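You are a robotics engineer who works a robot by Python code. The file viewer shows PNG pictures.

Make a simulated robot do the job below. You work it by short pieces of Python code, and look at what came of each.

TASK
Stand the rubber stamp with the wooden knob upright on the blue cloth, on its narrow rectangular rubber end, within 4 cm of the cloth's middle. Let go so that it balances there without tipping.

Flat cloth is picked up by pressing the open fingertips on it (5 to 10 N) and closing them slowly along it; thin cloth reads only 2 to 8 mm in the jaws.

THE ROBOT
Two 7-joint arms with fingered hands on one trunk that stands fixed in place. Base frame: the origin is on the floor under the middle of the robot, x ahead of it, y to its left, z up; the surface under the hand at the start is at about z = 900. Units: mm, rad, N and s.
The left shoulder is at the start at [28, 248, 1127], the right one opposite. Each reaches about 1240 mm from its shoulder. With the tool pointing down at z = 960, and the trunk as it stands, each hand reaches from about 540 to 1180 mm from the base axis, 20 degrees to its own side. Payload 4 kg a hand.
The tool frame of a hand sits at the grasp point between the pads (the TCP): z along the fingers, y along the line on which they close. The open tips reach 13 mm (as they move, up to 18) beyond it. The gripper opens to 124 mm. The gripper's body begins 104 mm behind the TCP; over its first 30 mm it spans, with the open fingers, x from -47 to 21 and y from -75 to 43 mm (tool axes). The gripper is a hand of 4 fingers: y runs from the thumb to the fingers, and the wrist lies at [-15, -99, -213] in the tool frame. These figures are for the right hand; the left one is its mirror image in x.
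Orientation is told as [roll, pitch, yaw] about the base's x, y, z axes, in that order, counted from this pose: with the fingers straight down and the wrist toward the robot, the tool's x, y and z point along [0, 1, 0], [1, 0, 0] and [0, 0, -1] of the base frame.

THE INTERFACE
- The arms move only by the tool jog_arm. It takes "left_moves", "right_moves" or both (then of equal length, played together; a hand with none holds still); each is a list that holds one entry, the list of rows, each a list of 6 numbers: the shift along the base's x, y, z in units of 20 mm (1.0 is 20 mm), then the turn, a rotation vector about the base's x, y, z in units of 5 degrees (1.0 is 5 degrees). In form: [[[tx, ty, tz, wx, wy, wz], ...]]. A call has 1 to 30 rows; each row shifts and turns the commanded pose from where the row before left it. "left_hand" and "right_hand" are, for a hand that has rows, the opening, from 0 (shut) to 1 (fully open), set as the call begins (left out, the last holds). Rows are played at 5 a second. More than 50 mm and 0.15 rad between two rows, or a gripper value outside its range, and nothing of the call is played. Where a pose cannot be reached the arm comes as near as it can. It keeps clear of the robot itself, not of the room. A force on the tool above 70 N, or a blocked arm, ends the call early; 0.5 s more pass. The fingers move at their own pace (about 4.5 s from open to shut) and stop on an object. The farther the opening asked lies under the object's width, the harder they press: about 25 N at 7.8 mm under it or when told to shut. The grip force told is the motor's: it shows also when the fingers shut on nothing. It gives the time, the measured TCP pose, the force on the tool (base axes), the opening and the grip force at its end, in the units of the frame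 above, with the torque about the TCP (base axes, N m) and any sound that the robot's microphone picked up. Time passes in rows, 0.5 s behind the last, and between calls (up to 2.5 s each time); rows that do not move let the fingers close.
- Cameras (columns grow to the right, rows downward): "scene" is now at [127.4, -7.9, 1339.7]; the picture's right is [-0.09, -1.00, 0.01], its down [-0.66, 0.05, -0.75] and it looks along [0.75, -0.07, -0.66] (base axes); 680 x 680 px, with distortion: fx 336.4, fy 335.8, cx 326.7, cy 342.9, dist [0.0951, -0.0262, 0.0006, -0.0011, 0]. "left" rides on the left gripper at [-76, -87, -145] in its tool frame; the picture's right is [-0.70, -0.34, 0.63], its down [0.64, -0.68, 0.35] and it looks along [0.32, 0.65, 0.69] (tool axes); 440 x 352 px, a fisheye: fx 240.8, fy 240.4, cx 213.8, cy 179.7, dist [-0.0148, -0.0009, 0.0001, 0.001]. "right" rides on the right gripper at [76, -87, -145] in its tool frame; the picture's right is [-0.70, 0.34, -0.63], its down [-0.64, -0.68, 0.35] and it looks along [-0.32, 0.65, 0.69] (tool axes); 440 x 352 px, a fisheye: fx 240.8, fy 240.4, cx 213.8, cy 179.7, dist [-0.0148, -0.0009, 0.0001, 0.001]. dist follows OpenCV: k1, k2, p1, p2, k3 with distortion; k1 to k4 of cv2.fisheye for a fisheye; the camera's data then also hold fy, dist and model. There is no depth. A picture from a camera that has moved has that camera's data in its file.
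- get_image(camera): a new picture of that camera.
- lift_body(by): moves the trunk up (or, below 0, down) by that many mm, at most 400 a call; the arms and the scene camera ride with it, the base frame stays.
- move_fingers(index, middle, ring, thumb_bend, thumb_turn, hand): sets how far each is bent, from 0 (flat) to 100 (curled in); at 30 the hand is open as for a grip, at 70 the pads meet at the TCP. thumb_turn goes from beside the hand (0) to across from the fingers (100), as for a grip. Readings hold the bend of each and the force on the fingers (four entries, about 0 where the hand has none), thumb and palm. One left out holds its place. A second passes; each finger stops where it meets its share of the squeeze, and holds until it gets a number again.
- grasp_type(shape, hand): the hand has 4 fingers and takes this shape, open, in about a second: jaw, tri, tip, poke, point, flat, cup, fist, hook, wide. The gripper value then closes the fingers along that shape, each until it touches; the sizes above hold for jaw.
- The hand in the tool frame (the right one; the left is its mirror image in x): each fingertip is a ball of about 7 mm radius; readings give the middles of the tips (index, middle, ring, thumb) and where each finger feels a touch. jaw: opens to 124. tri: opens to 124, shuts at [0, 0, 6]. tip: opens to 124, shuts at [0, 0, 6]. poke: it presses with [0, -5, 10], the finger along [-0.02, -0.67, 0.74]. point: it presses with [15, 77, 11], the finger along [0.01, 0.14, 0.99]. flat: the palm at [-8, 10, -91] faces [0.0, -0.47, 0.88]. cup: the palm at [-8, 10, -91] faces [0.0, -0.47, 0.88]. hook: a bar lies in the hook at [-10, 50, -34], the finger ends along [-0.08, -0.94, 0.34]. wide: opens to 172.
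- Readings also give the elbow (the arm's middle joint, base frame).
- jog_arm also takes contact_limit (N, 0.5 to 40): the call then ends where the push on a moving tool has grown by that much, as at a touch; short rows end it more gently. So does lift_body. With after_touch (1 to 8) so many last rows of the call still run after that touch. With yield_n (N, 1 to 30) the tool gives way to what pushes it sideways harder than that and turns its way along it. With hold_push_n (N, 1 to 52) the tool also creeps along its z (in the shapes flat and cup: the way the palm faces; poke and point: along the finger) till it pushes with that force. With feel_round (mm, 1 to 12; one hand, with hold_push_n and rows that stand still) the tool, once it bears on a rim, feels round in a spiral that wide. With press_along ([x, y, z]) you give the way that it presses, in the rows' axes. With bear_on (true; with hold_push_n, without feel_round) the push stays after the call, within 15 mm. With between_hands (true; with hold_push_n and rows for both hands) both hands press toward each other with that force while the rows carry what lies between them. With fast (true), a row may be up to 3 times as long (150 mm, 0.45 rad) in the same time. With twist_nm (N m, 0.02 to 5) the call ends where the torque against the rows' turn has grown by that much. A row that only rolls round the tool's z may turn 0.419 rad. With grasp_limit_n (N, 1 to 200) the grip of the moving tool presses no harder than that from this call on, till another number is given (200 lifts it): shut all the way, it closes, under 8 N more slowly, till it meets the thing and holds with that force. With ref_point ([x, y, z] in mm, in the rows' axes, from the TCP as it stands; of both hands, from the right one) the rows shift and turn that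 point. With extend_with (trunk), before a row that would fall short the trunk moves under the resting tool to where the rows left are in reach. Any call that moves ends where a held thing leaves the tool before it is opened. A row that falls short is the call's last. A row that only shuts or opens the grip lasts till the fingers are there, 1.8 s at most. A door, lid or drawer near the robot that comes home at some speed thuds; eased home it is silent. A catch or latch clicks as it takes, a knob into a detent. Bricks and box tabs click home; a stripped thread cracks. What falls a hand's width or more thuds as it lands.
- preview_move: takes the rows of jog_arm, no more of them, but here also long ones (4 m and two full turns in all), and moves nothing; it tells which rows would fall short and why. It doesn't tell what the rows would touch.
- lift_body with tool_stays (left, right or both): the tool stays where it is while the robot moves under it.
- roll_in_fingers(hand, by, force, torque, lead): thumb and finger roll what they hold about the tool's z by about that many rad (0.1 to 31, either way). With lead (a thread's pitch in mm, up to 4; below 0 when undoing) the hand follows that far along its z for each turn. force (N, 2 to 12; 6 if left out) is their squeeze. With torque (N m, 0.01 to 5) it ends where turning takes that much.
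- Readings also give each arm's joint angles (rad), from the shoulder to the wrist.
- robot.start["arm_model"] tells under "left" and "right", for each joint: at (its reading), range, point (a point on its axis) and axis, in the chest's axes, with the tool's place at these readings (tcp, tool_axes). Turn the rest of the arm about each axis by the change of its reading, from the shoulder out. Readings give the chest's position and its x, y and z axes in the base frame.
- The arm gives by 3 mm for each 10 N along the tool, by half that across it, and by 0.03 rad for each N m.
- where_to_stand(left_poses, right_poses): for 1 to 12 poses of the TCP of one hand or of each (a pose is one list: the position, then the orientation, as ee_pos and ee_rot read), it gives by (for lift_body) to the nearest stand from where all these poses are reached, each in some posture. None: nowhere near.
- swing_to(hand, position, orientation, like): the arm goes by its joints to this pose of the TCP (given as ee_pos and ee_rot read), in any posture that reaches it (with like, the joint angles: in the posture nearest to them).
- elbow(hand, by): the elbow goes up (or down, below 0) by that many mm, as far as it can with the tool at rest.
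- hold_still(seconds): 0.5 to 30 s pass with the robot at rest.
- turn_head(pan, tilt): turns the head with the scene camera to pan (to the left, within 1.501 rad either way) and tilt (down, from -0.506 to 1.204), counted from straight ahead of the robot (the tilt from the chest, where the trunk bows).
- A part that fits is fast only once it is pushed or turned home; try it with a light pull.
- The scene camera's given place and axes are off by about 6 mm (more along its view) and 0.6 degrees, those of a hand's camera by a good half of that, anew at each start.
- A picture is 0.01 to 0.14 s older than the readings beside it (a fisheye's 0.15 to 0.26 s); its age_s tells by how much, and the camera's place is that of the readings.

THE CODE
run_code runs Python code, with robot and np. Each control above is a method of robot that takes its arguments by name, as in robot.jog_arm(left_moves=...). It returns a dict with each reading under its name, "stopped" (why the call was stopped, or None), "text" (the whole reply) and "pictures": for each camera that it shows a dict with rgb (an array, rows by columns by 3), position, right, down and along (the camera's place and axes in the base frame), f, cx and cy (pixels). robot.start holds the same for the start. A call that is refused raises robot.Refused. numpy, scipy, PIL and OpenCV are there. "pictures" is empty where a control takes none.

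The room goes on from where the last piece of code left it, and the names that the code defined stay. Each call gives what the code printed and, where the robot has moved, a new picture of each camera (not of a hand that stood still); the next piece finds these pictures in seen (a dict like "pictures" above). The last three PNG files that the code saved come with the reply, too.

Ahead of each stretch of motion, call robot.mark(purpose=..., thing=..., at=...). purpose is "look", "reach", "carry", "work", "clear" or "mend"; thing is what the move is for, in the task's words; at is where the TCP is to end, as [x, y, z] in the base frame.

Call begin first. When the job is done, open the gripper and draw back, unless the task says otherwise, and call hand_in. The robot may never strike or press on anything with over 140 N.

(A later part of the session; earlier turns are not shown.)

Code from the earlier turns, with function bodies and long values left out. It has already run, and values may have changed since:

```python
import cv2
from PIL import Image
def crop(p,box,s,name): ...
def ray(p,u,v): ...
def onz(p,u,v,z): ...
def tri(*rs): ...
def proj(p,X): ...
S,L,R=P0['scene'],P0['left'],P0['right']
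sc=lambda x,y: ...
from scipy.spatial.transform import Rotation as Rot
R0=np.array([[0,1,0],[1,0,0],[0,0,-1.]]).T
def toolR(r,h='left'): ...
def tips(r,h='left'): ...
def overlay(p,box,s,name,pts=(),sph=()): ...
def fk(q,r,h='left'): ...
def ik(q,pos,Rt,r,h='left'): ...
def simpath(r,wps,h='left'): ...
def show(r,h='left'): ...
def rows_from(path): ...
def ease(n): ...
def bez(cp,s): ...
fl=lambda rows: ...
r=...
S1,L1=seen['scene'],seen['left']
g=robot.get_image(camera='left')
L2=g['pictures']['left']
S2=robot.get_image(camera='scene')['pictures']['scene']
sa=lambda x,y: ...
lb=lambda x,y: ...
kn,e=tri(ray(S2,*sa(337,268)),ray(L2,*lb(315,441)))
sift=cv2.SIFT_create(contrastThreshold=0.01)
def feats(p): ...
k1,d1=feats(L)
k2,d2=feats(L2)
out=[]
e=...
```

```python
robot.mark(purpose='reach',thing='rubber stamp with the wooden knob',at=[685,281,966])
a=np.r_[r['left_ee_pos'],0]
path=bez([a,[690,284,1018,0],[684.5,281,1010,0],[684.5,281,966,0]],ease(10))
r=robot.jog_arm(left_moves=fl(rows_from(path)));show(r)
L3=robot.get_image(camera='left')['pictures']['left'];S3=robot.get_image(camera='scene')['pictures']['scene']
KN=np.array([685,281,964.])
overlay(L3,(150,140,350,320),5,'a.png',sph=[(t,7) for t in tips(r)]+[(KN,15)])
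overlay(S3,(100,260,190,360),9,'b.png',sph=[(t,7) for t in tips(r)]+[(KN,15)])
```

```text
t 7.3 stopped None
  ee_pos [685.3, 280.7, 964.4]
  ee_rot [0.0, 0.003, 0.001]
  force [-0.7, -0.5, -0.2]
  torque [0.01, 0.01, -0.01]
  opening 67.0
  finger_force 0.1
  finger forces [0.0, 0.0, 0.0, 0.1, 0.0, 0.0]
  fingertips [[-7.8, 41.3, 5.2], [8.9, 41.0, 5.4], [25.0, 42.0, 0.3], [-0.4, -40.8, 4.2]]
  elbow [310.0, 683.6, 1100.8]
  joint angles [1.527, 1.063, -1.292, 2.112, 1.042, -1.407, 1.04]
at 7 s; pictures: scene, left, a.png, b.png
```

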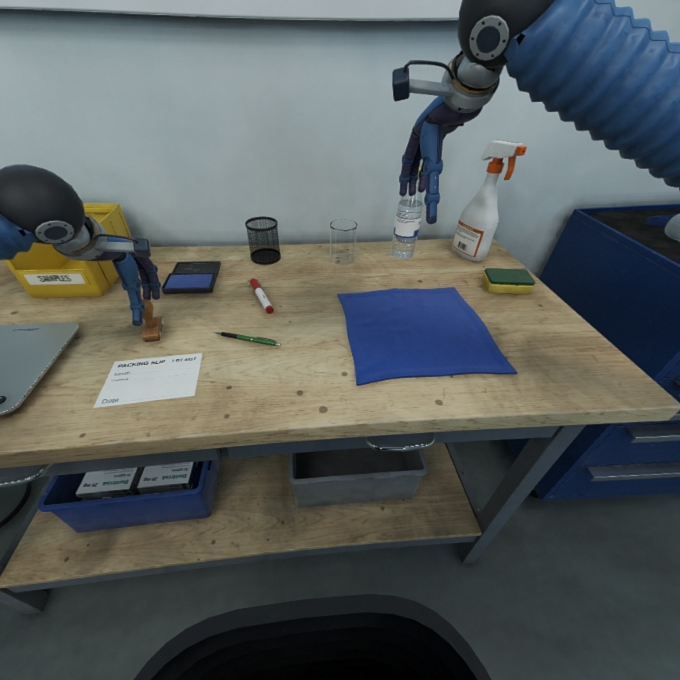

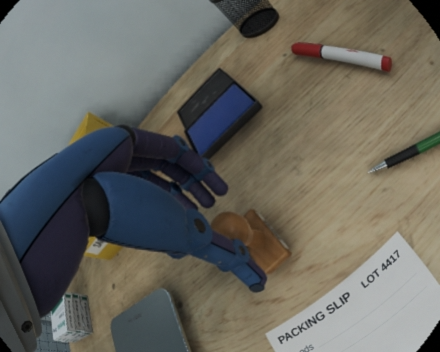

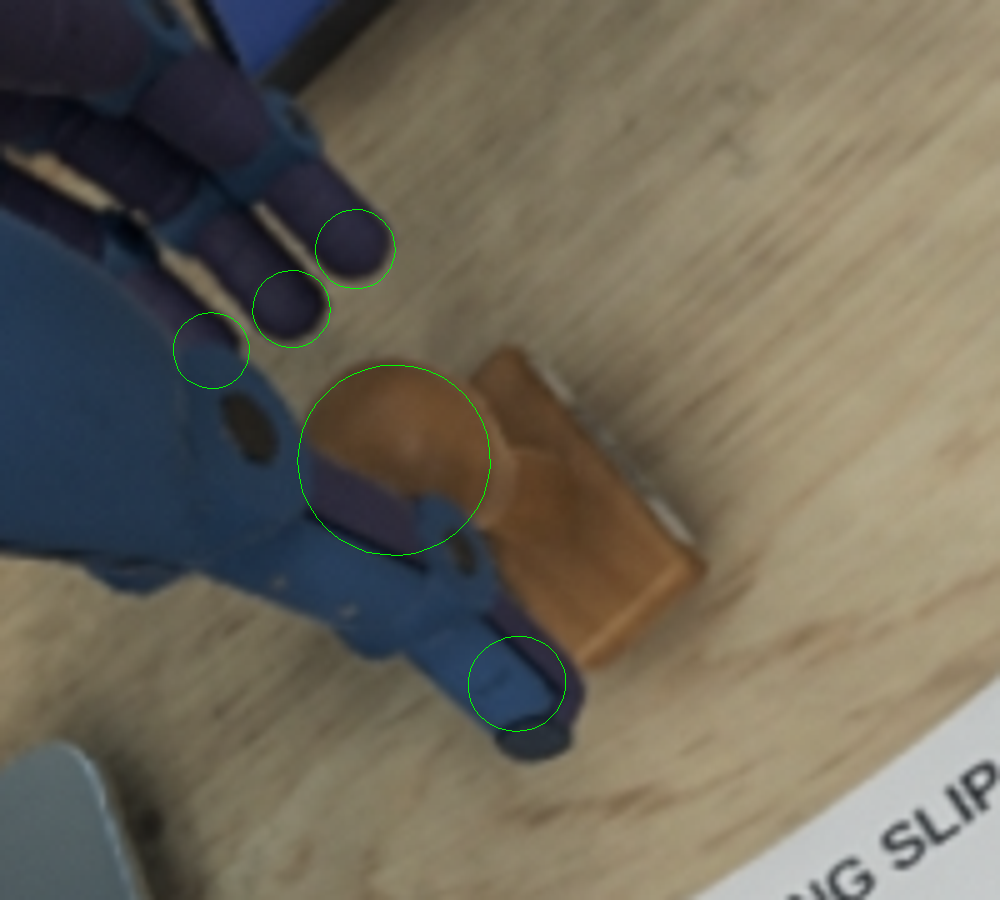

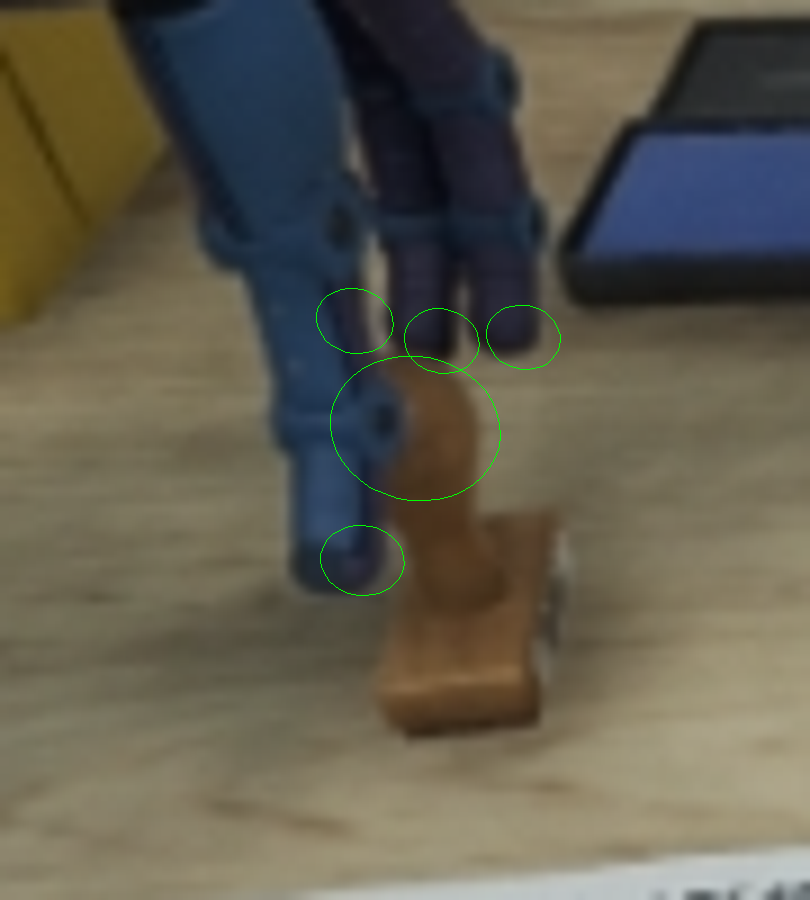

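```python
r=robot.jog_arm(left_moves=[[[0]*6]*3],left_hand=0.0,grasp_limit_n=9);show(r);print(r['text'])
L4=robot.get_image(camera='left')['pictures']['left'];S4=robot.get_image(camera='scene')['pictures']['scene']
overlay(L4,(150,140,350,320),5,'a.png',sph=[(t,7) for t in tips(r)]+[(KN,15)])
overlay(S4,(100,260,190,360),9,'b.png')
```

```text
t 9.7 stopped None
  ee_pos [685.3, 280.6, 964.8]
  ee_rot [0.0, 0.001, 0.001]
  force [-0.7, -0.3, 1.3]
  torque [0.02, -0.05, 0.0]
  opening 29.0
  finger_force 6.3
  finger forces [2.5, 2.9, 0.0, 0.0, 6.0, 0.0]
  fingertips [[-8.0, 18.8, 4.7], [9.4, 21.7, 5.3], [25.4, 15.8, -0.2], [-0.3, -21.9, 7.9]]
  elbow [310.0, 683.6, 1100.8]
  joint angles [1.527, 1.063, -1.292, 2.114, 1.042, -1.407, 1.04]
time: 9.7
left_ee_pos: [685.3, 280.6, 964.8]
left_ee_rot: [0.0, 0.001, 0.001]
left_force: [-0.7, -0.3, 1.3]
left_mean force: [-0.02, 0.09, 0.32]
left_torque: [0.02, -0.05, 0.0]
left_opening: 29.0
left_finger_force: 6.3
left_shape: jaw
left_bend: [62.0, 60.0, 65.0, 60.0, 100.0]
left_finger forces: [2.5, 2.9, 0.0, 0.0, 6.0, 0.0]
left_fingertips: [[-8.0, 18.8, 4.7], [9.4, 21.7, 5.3], [25.4, 15.8, -0.2], [-0.3, -21.9, 7.9]]
left_touch: [[-5.0, 15.3, 6.0], [7.3, 16.9, 5.9], -, [0.6, -11.1, -5.1]]
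left_joint angles: [1.527, 1.063, -1.292, 2.114, 1.042, -1.407, 1.04]
left_elbow: [310.0, 683.6, 1100.8]
right_ee_pos: [697.5, -215.0, 1141.3]
right_ee_rot: [0.0, 0.003, -0.001]
right_force: [0.6, 0.0, 0.0]
right_mean force: [-0.13, -0.08, 0.09]
right_torque: [0.01, -0.02, -0.01]
right_opening: 123.9
right_finger_force: 0.1
right_shape: jaw
right_bend: [30.0, 30.0, 30.0, 30.0, 98.0]
right_finger forces: [0.1, 0.0, 0.0, 0.1, 0.1, 0.1]
right_fingertips: [[7.7, 68.3, 5.5], [-9.1, 69.2, 5.6], [-26.6, 70.0, 0.4], [0.3, -68.8, 0.9]]
right_joint angles: [1.686, 0.853, -1.115, 1.981, 1.194, -1.691, 1.012]
right_elbow: [393.8, -615.8, 1153.3]
left joints allow a turn about the tool's z of: [3.84, -2.269]
trunk travel left (down, up): [-287.0, 191.0]
chest position: [-6.4, 0.2, 1128.1]
chest axes: [[0.9957, 0.0, -0.0927], [0.0, 1.0, -0.0005], [0.0927, 0.0005, 0.9957]]
head pan, tilt: [-0.087, 0.623]
at 10 s; pictures: scene, left, a.png, b.png
```

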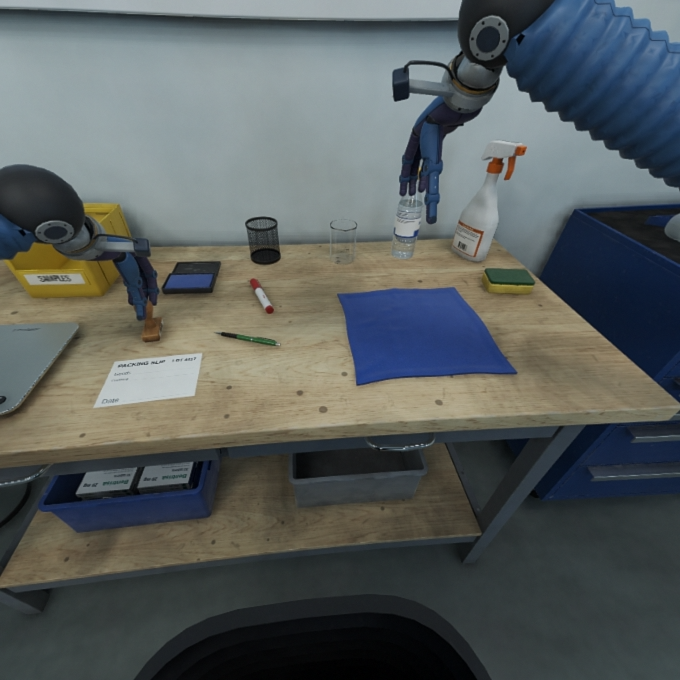

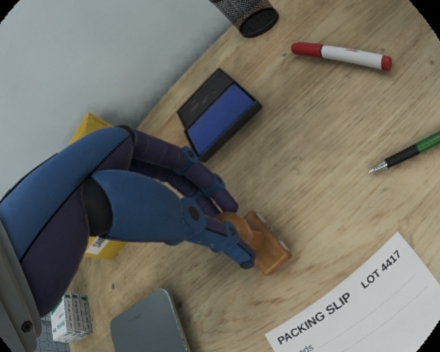

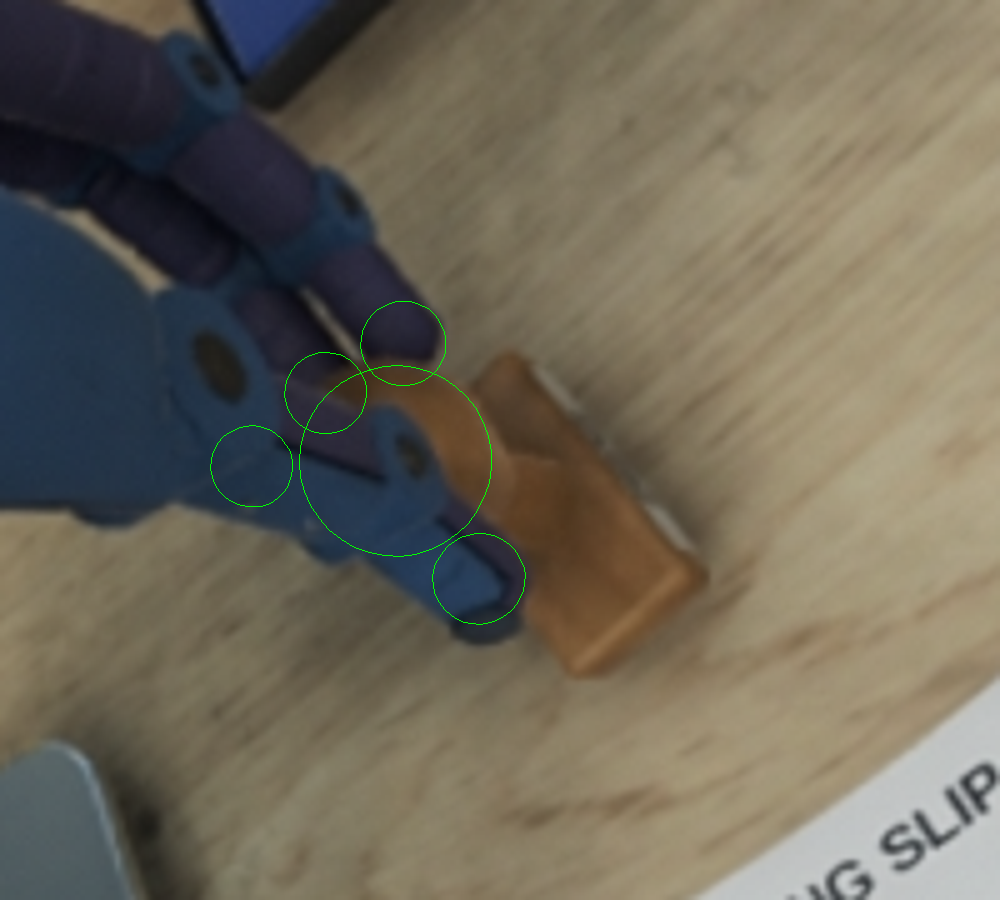

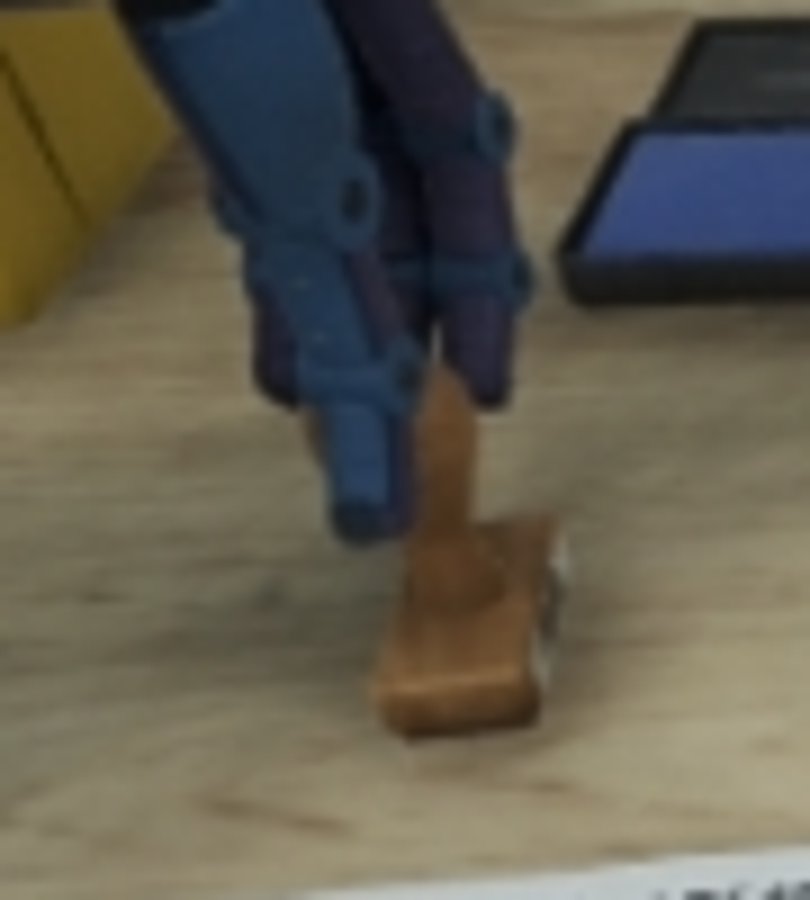

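```python
robot.mark(purpose='carry',thing='rubber stamp with the wooden knob',at=[660,-238,967])
rg=r
a=np.r_[r['left_ee_pos'],0]
path=bez([a,a+[0,0,25,0],a+[0,-8,38,0]],ease(6))
r=robot.jog_arm(left_moves=fl(rows_from(path)));show(r);print(r.get('left_touch'))
L5=robot.get_image(camera='left')['pictures']['left'];S5=robot.get_image(camera='scene')['pictures']['scene'];R5=robot.get_image(camera='right')['pictures']['right']
overlay(L5,(150,140,350,320),5,'a.png')
overlay(S5,(100,250,190,350),9,'b.png')
def cloth(p,z=907):
    im=p['rgb'].astype(int);m=((im[...,2]>im[...,0]+35)&(im[...,2]>im[...,1]+25)).astype(np.uint8)
    n,lab=cv2.connectedComponents(m);m=(lab==lab[365,400]).astype(np.uint8)
    c=max(cv2.findContours(m,cv2.RETR_EXTERNAL,cv2.CHAIN_APPROX_NONE)[0],key=len)[:,0]
    W=np.array([onz(p,u,v,z)[:2] for u,v in c],np.float32);M=cv2.moments(W)
    return M['m10']/M['m00'],M['m01']/M['m00'],W.min(0),W.max(0)
print(cloth(S5));print(onz(R5,91,167,907),onz(R5,208.5,257,907))
```

```text
t 11.3 stopped None
  ee_pos [685.0, 273.2, 1003.1]
  ee_rot [0.0, 0.003, 0.001]
  force [0.1, 0.0, 0.4]
  torque [0.0, -0.02, 0.01]
  opening 28.5
  finger_force 6.5
  finger forces [2.3, 2.6, 0.0, 0.0, 4.8, 0.0]
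  fingertips [[-7.7, 18.8, 3.9], [9.4, 21.7, 5.3], [25.4, 15.8, -0.2], [-0.1, -21.2, 8.6]]
  elbow [319.9, 678.6, 1114.6]
  joint angles [1.59, 1.042, -1.281, 2.103, 1.096, -1.456, 1.037]
[[-5.4, 14.4, 5.0], [7.0, 16.9, 5.8], None, [-0.6, -10.4, -3.9]]
(660.0535025649885, -239.28244614947027, array([ 510.46, -383.75], dtype=float32), array([806.8 , -96.58], dtype=float32))
[794.45 -98.57 907.  ] [ 801.72 -377.82  907.  ]
at 11 s; pictures: scene, left, a.png, b.png
```

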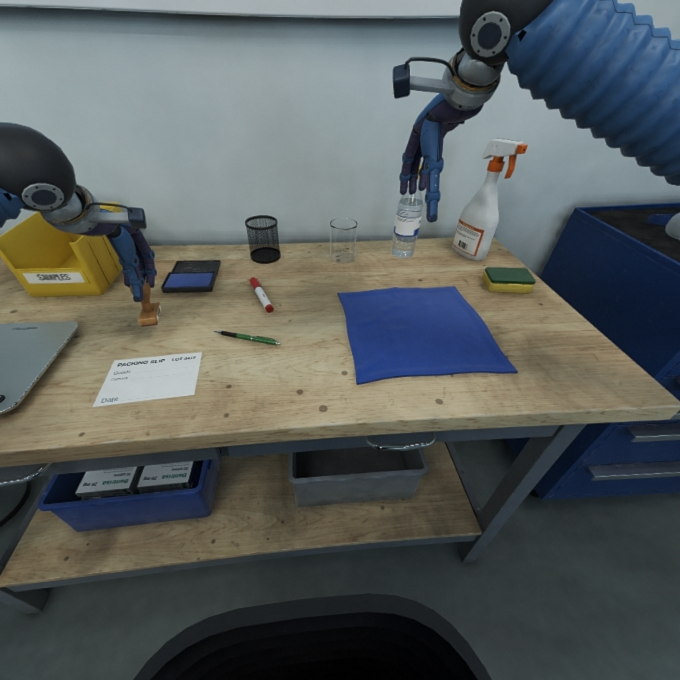

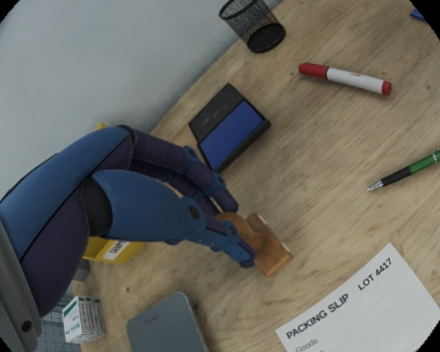

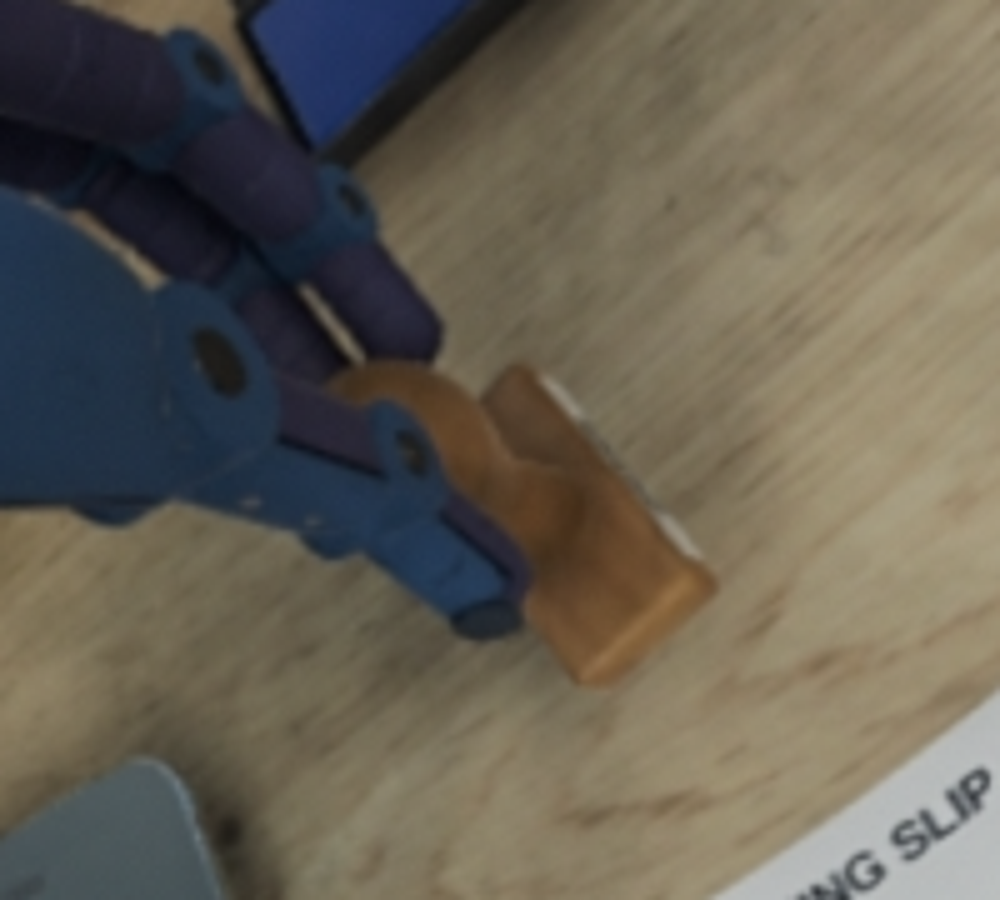

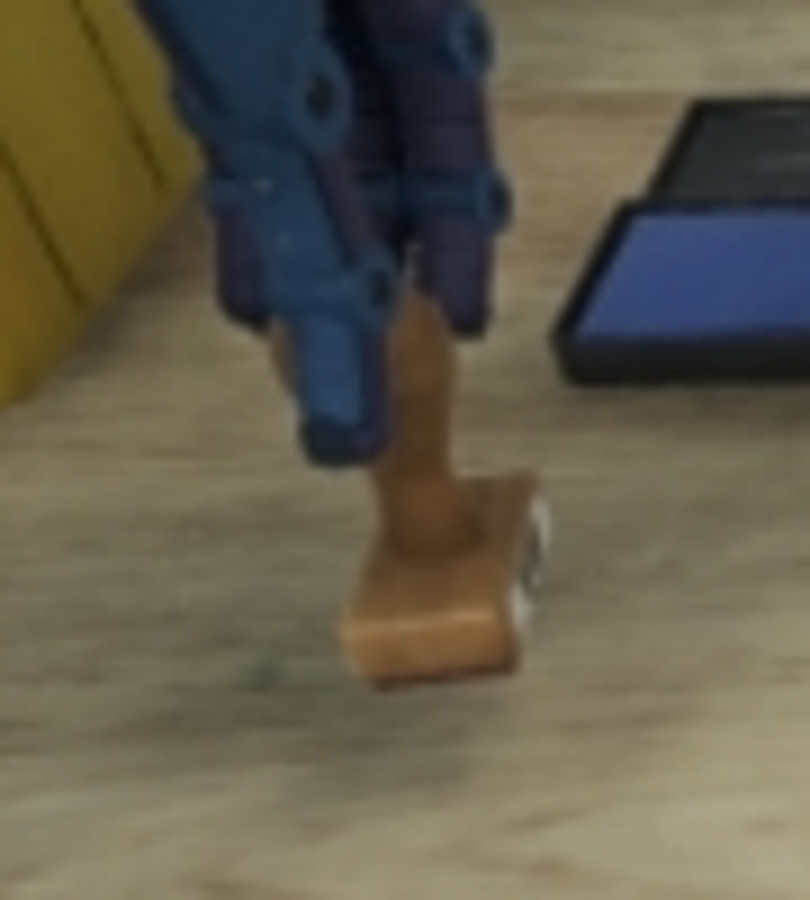

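```python
a=np.r_[r['left_ee_pos'],0];N=24
pl=bez([a,[676,110,1035,-.17],[659,-225,1040,-.5],[659,-240,990,-.52]],ease(N))
b=np.r_[r['right_ee_pos'],0]
pr=bez([b,[680,-495,b[2],0]],np.r_[ease(15),np.ones(N-15)])
lm,rm=fl(rows_from(pl)),fl(rows_from(pr))
pv=robot.preview_move(left_moves=lm,right_moves=rm)['text'];print(pv)
if pv.startswith('every row is in reach'):
    robot.mark(purpose='carry',thing='rubber stamp with the wooden knob',at=[659,-240,967])
    r=robot.jog_arm(left_moves=lm,right_moves=rm);show(r);print(r.get('left_touch'),r['right_ee_pos'])
    L6=robot.get_image(camera='left')['pictures']['left'];S6=robot.get_image(camera='scene')['pictures']['scene']
    overlay(L6,(150,140,350,320),5,'a.png')
    overlay(S6,(380,260,470,350),10,'b.png')
```

```text
every row is in reach
left fingertips at the last pose, as now bent (base frame): [[671.0, -256.0, 986.0], [682.0, -243.0, 985.0], [685.0, -226.0, 990.0], [640.0, -229.0, 982.0]]
right fingertips at the last pose, as now bent (base frame): [[748.0, -488.0, 1138.0], [748.0, -505.0, 1138.0], [749.0, -522.0, 1143.0], [610.0, -496.0, 1142.0]]
t 17.4 stopped None
  ee_pos [658.4, -238.6, 990.8]
  ee_rot [-0.001, 0.004, -0.522]
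  force [0.0, 0.2, 0.0]
  torque [0.02, 0.02, 0.02]
  opening 27.4
  finger_force 6.5
  finger forces [1.9, 3.1, 0.0, 0.0, 4.3, 0.1]
  fingertips [[-8.7, 20.4, 4.1], [9.4, 21.7, 5.3], [25.4, 15.8, -0.2], [-0.2, -21.3, 7.0]]
  elbow [548.0, 301.3, 1118.4]
  joint angles [1.635, 0.168, -1.384, 1.758, 1.018, -1.429, 1.056]
[[-5.0, 16.5, 6.1], [6.9, 16.3, 6.6], None, [-0.2, -10.2, -3.1]] [678.7, -496.5, 1142.5]
at 17 s; pictures: scene, right, left, a.png, b.png
```

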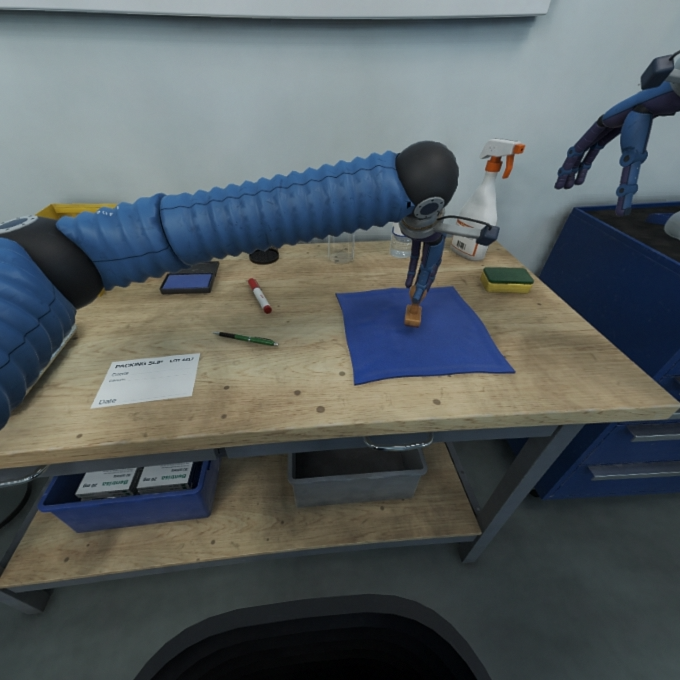

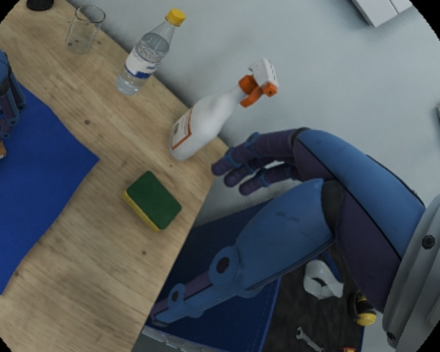

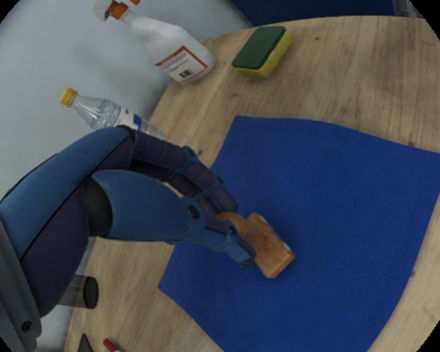

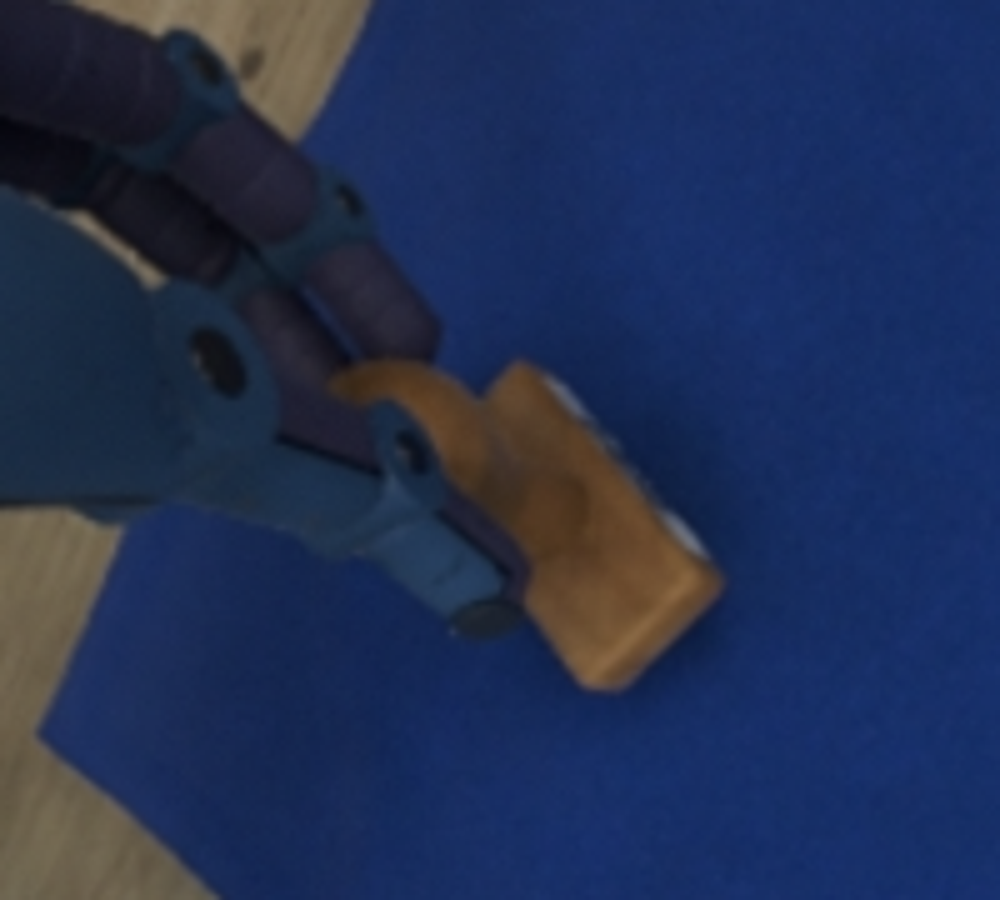

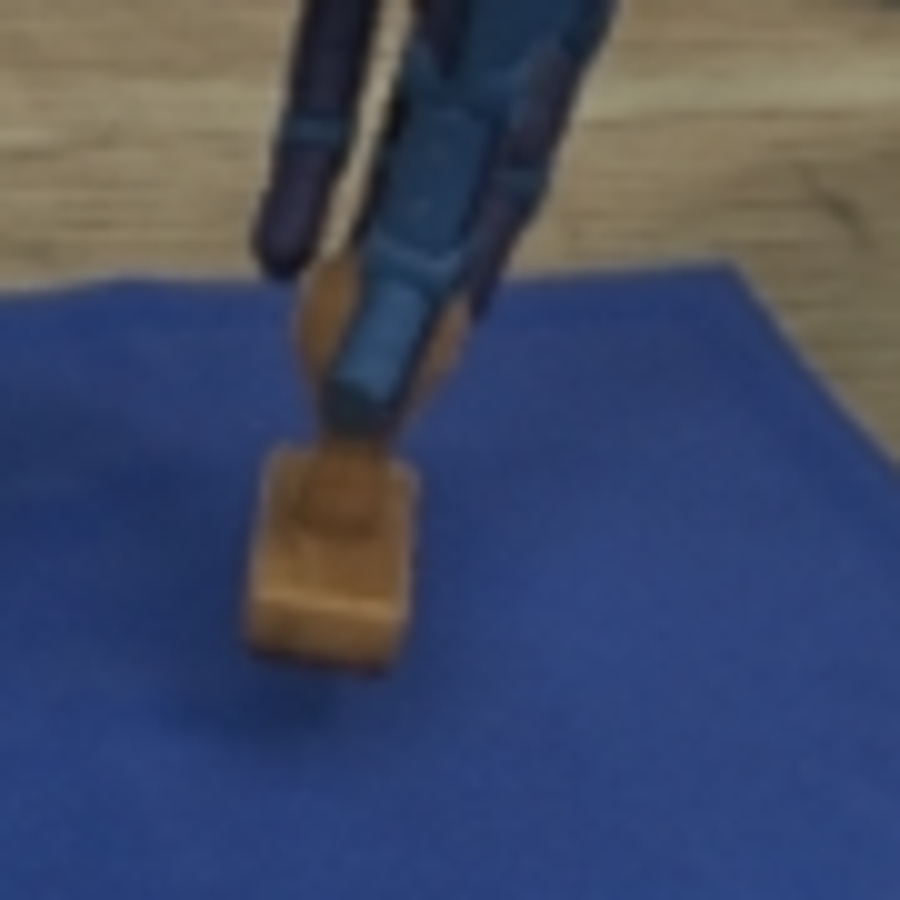

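```python
lc=lambda x,y:(150+x/5-.5,140+y/5-.5)
s6=lambda x,y:(380+x/10-.5,260+y/10-.5)
for n,a_,b_ in [('near left',(248,592),(587,685)),('near right',(408,608),(702,572)),('far right',(420,462),(520,357))]:
    print(n,tri(ray(S6,*s6(*a_)),ray(L6,*lc(*b_))))
print('cloth corners',onz(L6,236,115.5,907),onz(L6,157.5,287,907))
# block as it stood on the table, carried along with the tool, with a trial tilt
top=np.array([onz(L2,*lb(*b_),921) for b_ in [(572,812),(822,578),(385,106)]]);top=np.vstack([top,top[0]+top[2]-top[1]])
kn0=onz(L2,*lb(315,441),964)
T0=Rot.from_euler('xyz',[0,.003,.001]).as_matrix()@R0;p0=np.array([685.3,280.7,964.4])
topT=(top-p0)@T0;knT=(kn0-p0)@T0
ims=[]
overlay(L3,(225,200,305,290),6,'t.png',pts=top);ims.append(np.array(Image.open('t.png')))
for ang in (0,4):
    X=(topT-knT)@Rot.from_euler('x',ang,degrees=True).as_matrix().T+knT
    W=X@toolR(r).T+r['left_ee_pos'];print(ang,W)
    overlay(L6,(225,200,305,290),6,'t.png',pts=W);ims.append(np.array(Image.open('t.png')))
Image.fromarray(np.hstack(ims)).save('t.png')
```

```text
near left (array([ 635.8, -213.2,  942.6]), [3.4, 3.4])
near right (array([ 624.8, -240.9,  945.8]), [3.3, 3.3])
far right (array([ 683. , -261.4,  938.4]), [2.5, 2.5])
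cloth corners [ 800.72 -379.67  907.  ] [791.78 -96.76 907.  ]
0 [[ 635.15 -217.99  947.42]
 [ 625.28 -244.25  947.45]
 [ 680.13 -264.67  947.38]
 [ 690.   -238.4   947.36]]
4 [[ 632.62 -216.53  949.69]
 [ 622.74 -242.79  949.4 ]
 [ 677.46 -263.13  945.3 ]
 [ 687.34 -236.87  945.6 ]]
at 17 s; pictures: t.png
```

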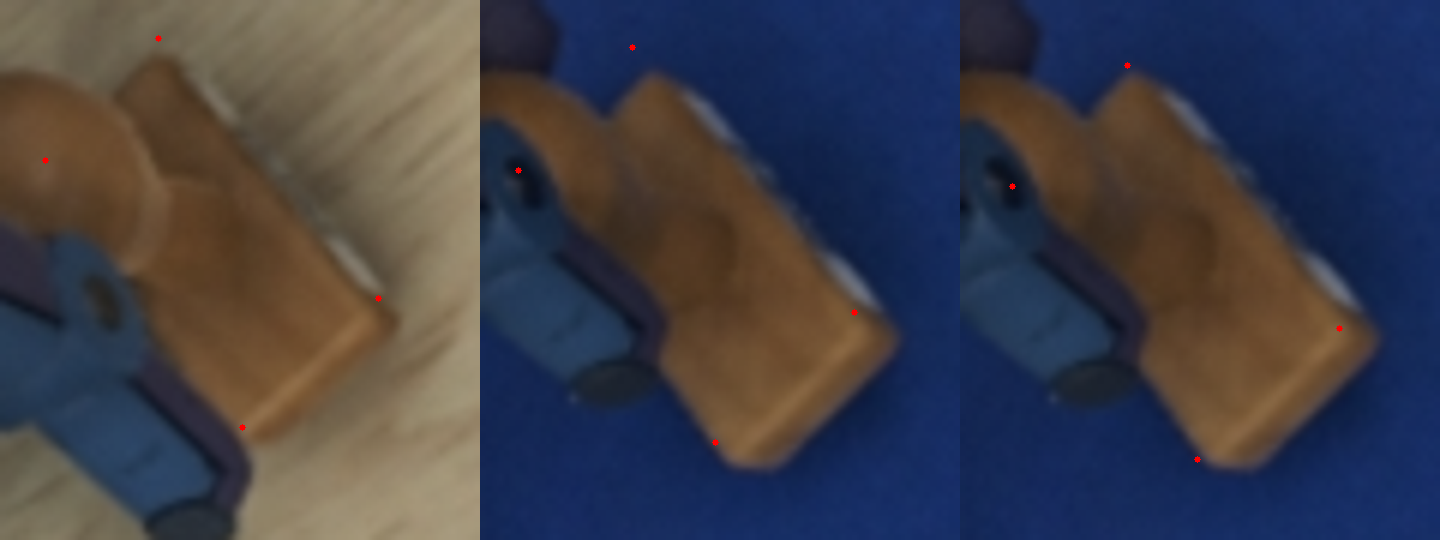

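```python
robot.mark(purpose='carry',thing='rubber stamp with the wooden knob',at=[658,-239,967])
rows=[[0,0,-3.75/20,-0.44/20,-4.3/20,0]]*4+[[0,0,-2/20,0,0,0]]*2+[[0,0,-1/20,0,0,0]]*11
r=robot.jog_arm(left_moves=fl(rows),contact_limit=2.0);show(r);print(r.get('left_touch'));print(r['text'][:400])
L7=robot.get_image(camera='left')['pictures']['left'];S7=robot.get_image(camera='scene')['pictures']['scene']
overlay(L7,(150,140,350,320),5,'a.png')
overlay(S7,(370,270,460,360),10,'b.png')
```

```text
t 19.8 stopped stopped in row 10 (left hand): the force on the tool changed by as much as was asked; the commanded pose now lies on the row's line, as far along as the tool got
  ee_pos [658.2, -239.0, 969.8]
  ee_rot [0.034, -0.068, -0.521]
  force [-0.8, 0.5, 2.4]
  torque [0.01, -0.03, 0.03]
  opening 24.7
  finger_force 7.6
  finger forces [2.8, 3.8, 0.0, 0.1, 7.0, 0.0]
  fingertips [[-8.1, 19.0, 5.5], [9.5, 21.5, 7.0], [25.0, 15.1, 0.7], [1.1, -19.5, 7.5]]
  elbow [546.4, 305.1, 1114.5]
  joint angles [1.63, 0.178, -1.428, 1.803, 0.92, -1.401, 1.1]
[[-5.0, 14.6, 5.4], [6.9, 18.2, 7.2], None, [1.4, -9.3, -3.9]]
time: 19.8
left_ee_pos: [658.2, -239.0, 969.8]
left_ee_rot: [0.034, -0.068, -0.521]
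left_force: [-0.8, 0.5, 2.4]
left_torque: [0.01, -0.03, 0.03]
left_opening: 24.7
left_finger_force: 7.6
left_shape: jaw
left_bend: [62.0, 60.0, 65.0, 62.0, 100.0]
left_finger forces: [2.8, 3.8, 0.0, 0.1, 7.0, 0.0]
left_fingertips: [[-8.1, 19.0, 5.5], [9.5, 21.5, 7.0], [25.0, 15.1, 0.7], [1.1, -19.5, 7.5]]
left_touc
at 20 s; pictures: scene, left, a.png, b.png
```

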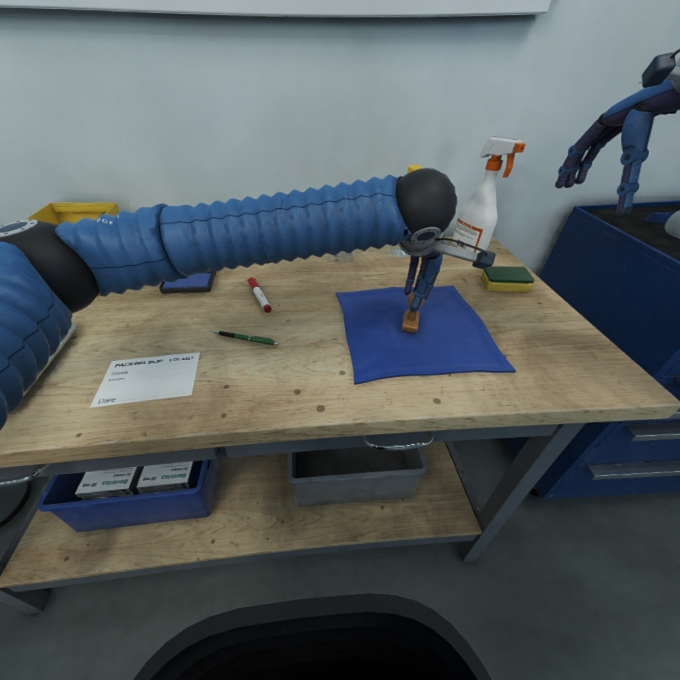

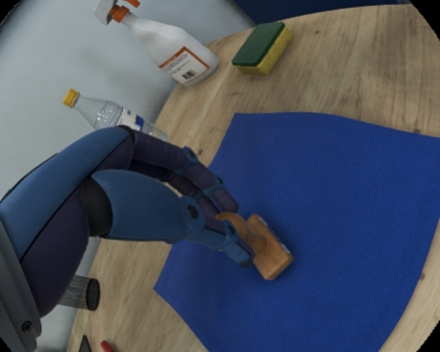

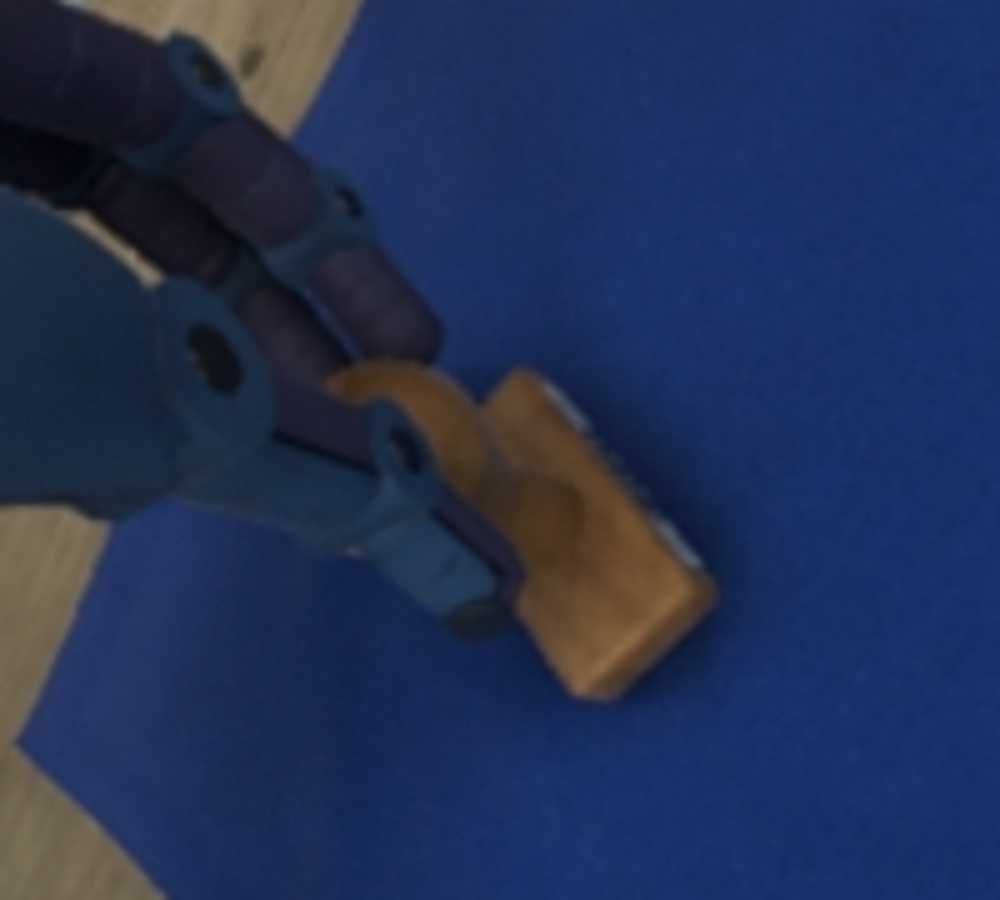

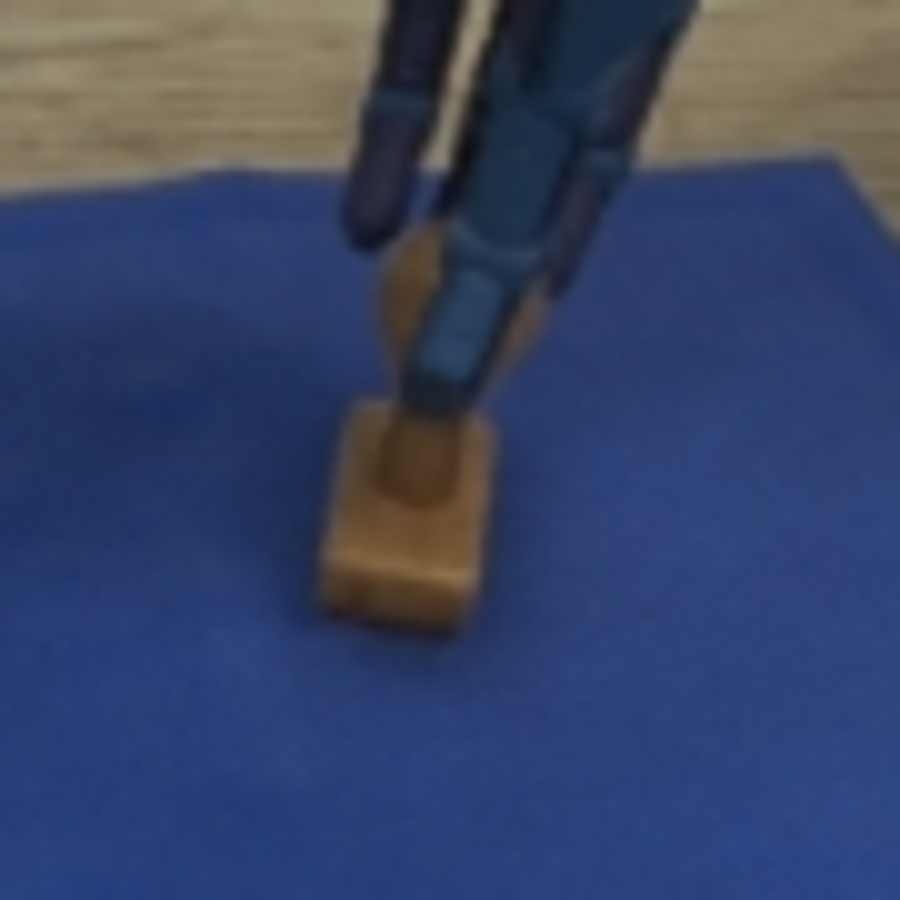

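```python
s7=lambda x,y:(370+x/10-.5,270+y/10-.5)
for n,a_,b_ in [('near left',(322,552),(572,693)),('near right',(476,580),(695,578)),('far right',(500,422),(522,365))]:
    print(n,tri(ray(S7,*s7(*a_)),ray(L7,*lc(*b_))))
robot.mark(purpose='clear',thing='rubber stamp with the wooden knob',at=[658,-239,970])
r=robot.jog_arm(left_moves=[[[0]*6]*2],left_hand=0.58);show(r);print(r.get('left_touch'))
L8=robot.get_image(camera='left')['pictures']['left'];S8=robot.get_image(camera='scene')['pictures']['scene']
overlay(L8,(150,140,350,320),5,'a.png')
overlay(S8,(370,270,460,360),10,'b.png')
```

```text
near left (array([ 643.2, -213.2,  919.1]), [3.6, 3.6])
near right (array([ 632. , -241.8,  919.2]), [3.9, 3.9])
far right (array([ 690.6, -263.5,  914.7]), [2.7, 2.7])
t 21.8 stopped None
  ee_pos [659.6, -241.8, 970.1]
  ee_rot [0.032, -0.067, -0.523]
  force [0.9, -0.7, -0.1]
  torque [0.0, 0.03, -0.02]
  opening 71.1
  finger_force 0.1
  finger forces [0.0, 0.0, 0.0, 0.0, 0.0, 0.1]
  fingertips [[-8.3, 41.8, 4.4], [9.6, 42.8, 5.7], [25.1, 44.5, 0.1], [-0.2, -43.8, 5.5]]
  elbow [547.5, 306.7, 1112.9]
  joint angles [1.628, 0.178, -1.428, 1.803, 0.92, -1.401, 1.1]
None
at 22 s; pictures: scene, left, a.png, b.png
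```

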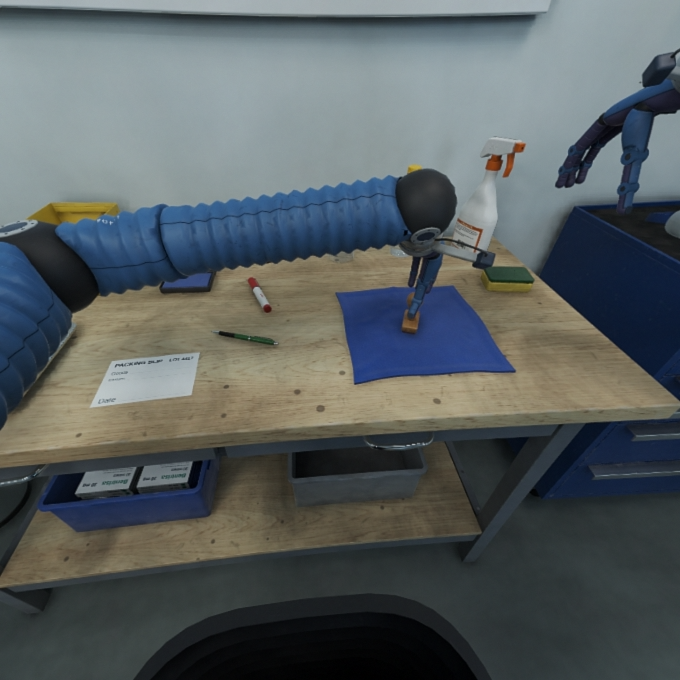

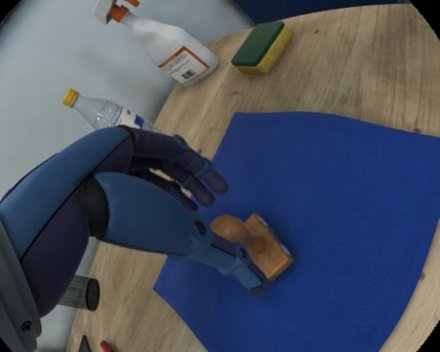

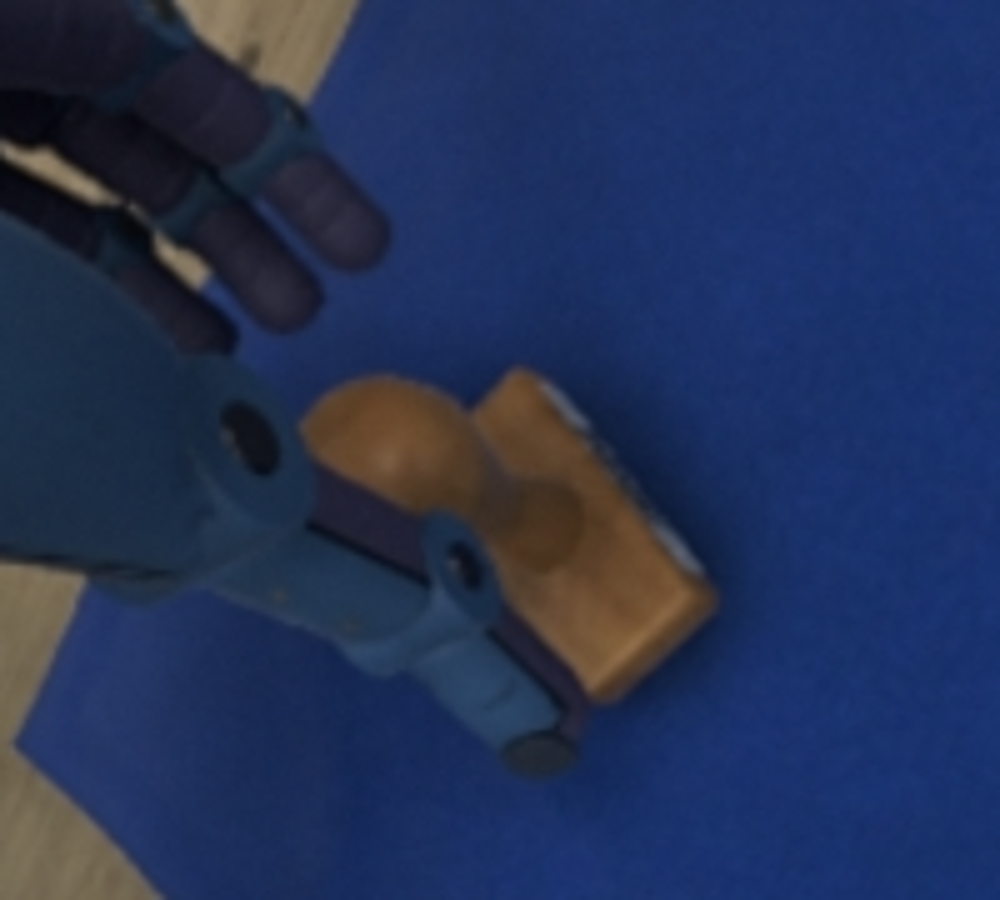

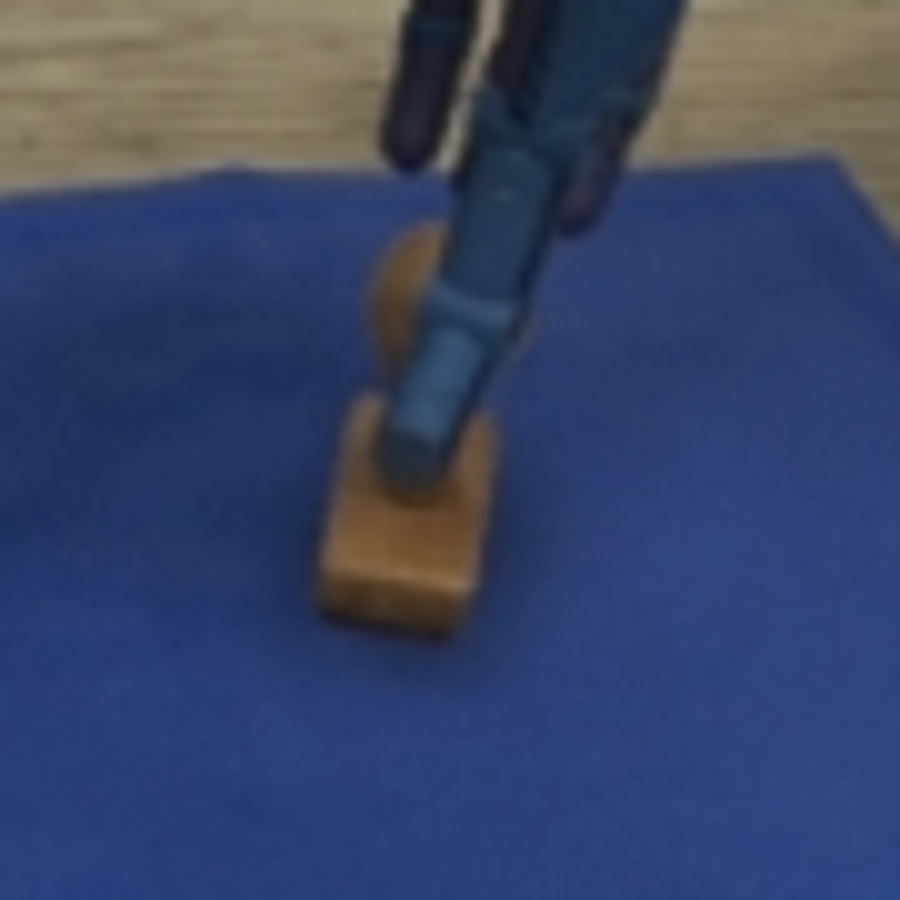

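```python
a=np.r_[r['left_ee_pos'],0]
end=np.array([635,-150,1115,0.])
path=bez([a,a+[-4,2,80,0],a+[-8,10,125,0],end],ease(12))
robot.mark(purpose='clear',thing='rubber stamp with the wooden knob',at=[635,-150,1115])
r=robot.jog_arm(left_moves=fl(rows_from(path)),left_hand=1.0);show(r)
L9=robot.get_image(camera='left')['pictures']['left'];S9=robot.get_image(camera='scene')['pictures']['scene']
c=cloth(S9,905);print(c)
overlay(S9,(370,270,460,360),10,'b.png',pts=[[c[0],c[1],905]])
u=proj(L9,[660,-240,935])[0].astype(int);print(u)
overlay(L9,(u[0]-40,u[1]-40,u[0]+40,u[1]+40),10,'a.png')
```

```text
t 24.6 stopped None
  ee_pos [634.2, -148.6, 1114.6]
  ee_rot [0.035, -0.07, -0.523]
  force [0.6, 0.4, -0.2]
  torque [-0.01, -0.01, 0.05]
  opening 115.7
  finger_force 0.1
  finger forces [0.0, 0.0, 0.0, 0.1, 0.0, 0.0]
  fingertips [[-8.6, 68.7, 4.8], [9.3, 69.7, 5.4], [25.4, 69.8, -0.2], [0.1, -69.0, 1.0]]
  elbow [531.7, 379.2, 1189.0]
  joint angles [1.759, 0.323, -1.267, 1.92, 1.131, -1.524, 1.03]
(662.2525876094505, -240.24162330056285, array([ 513.21, -385.52], dtype=float32), array([811.08, -96.02], dtype=float32))
[321 191]
at 26 s; pictures: scene, left, b.png, a.png
```

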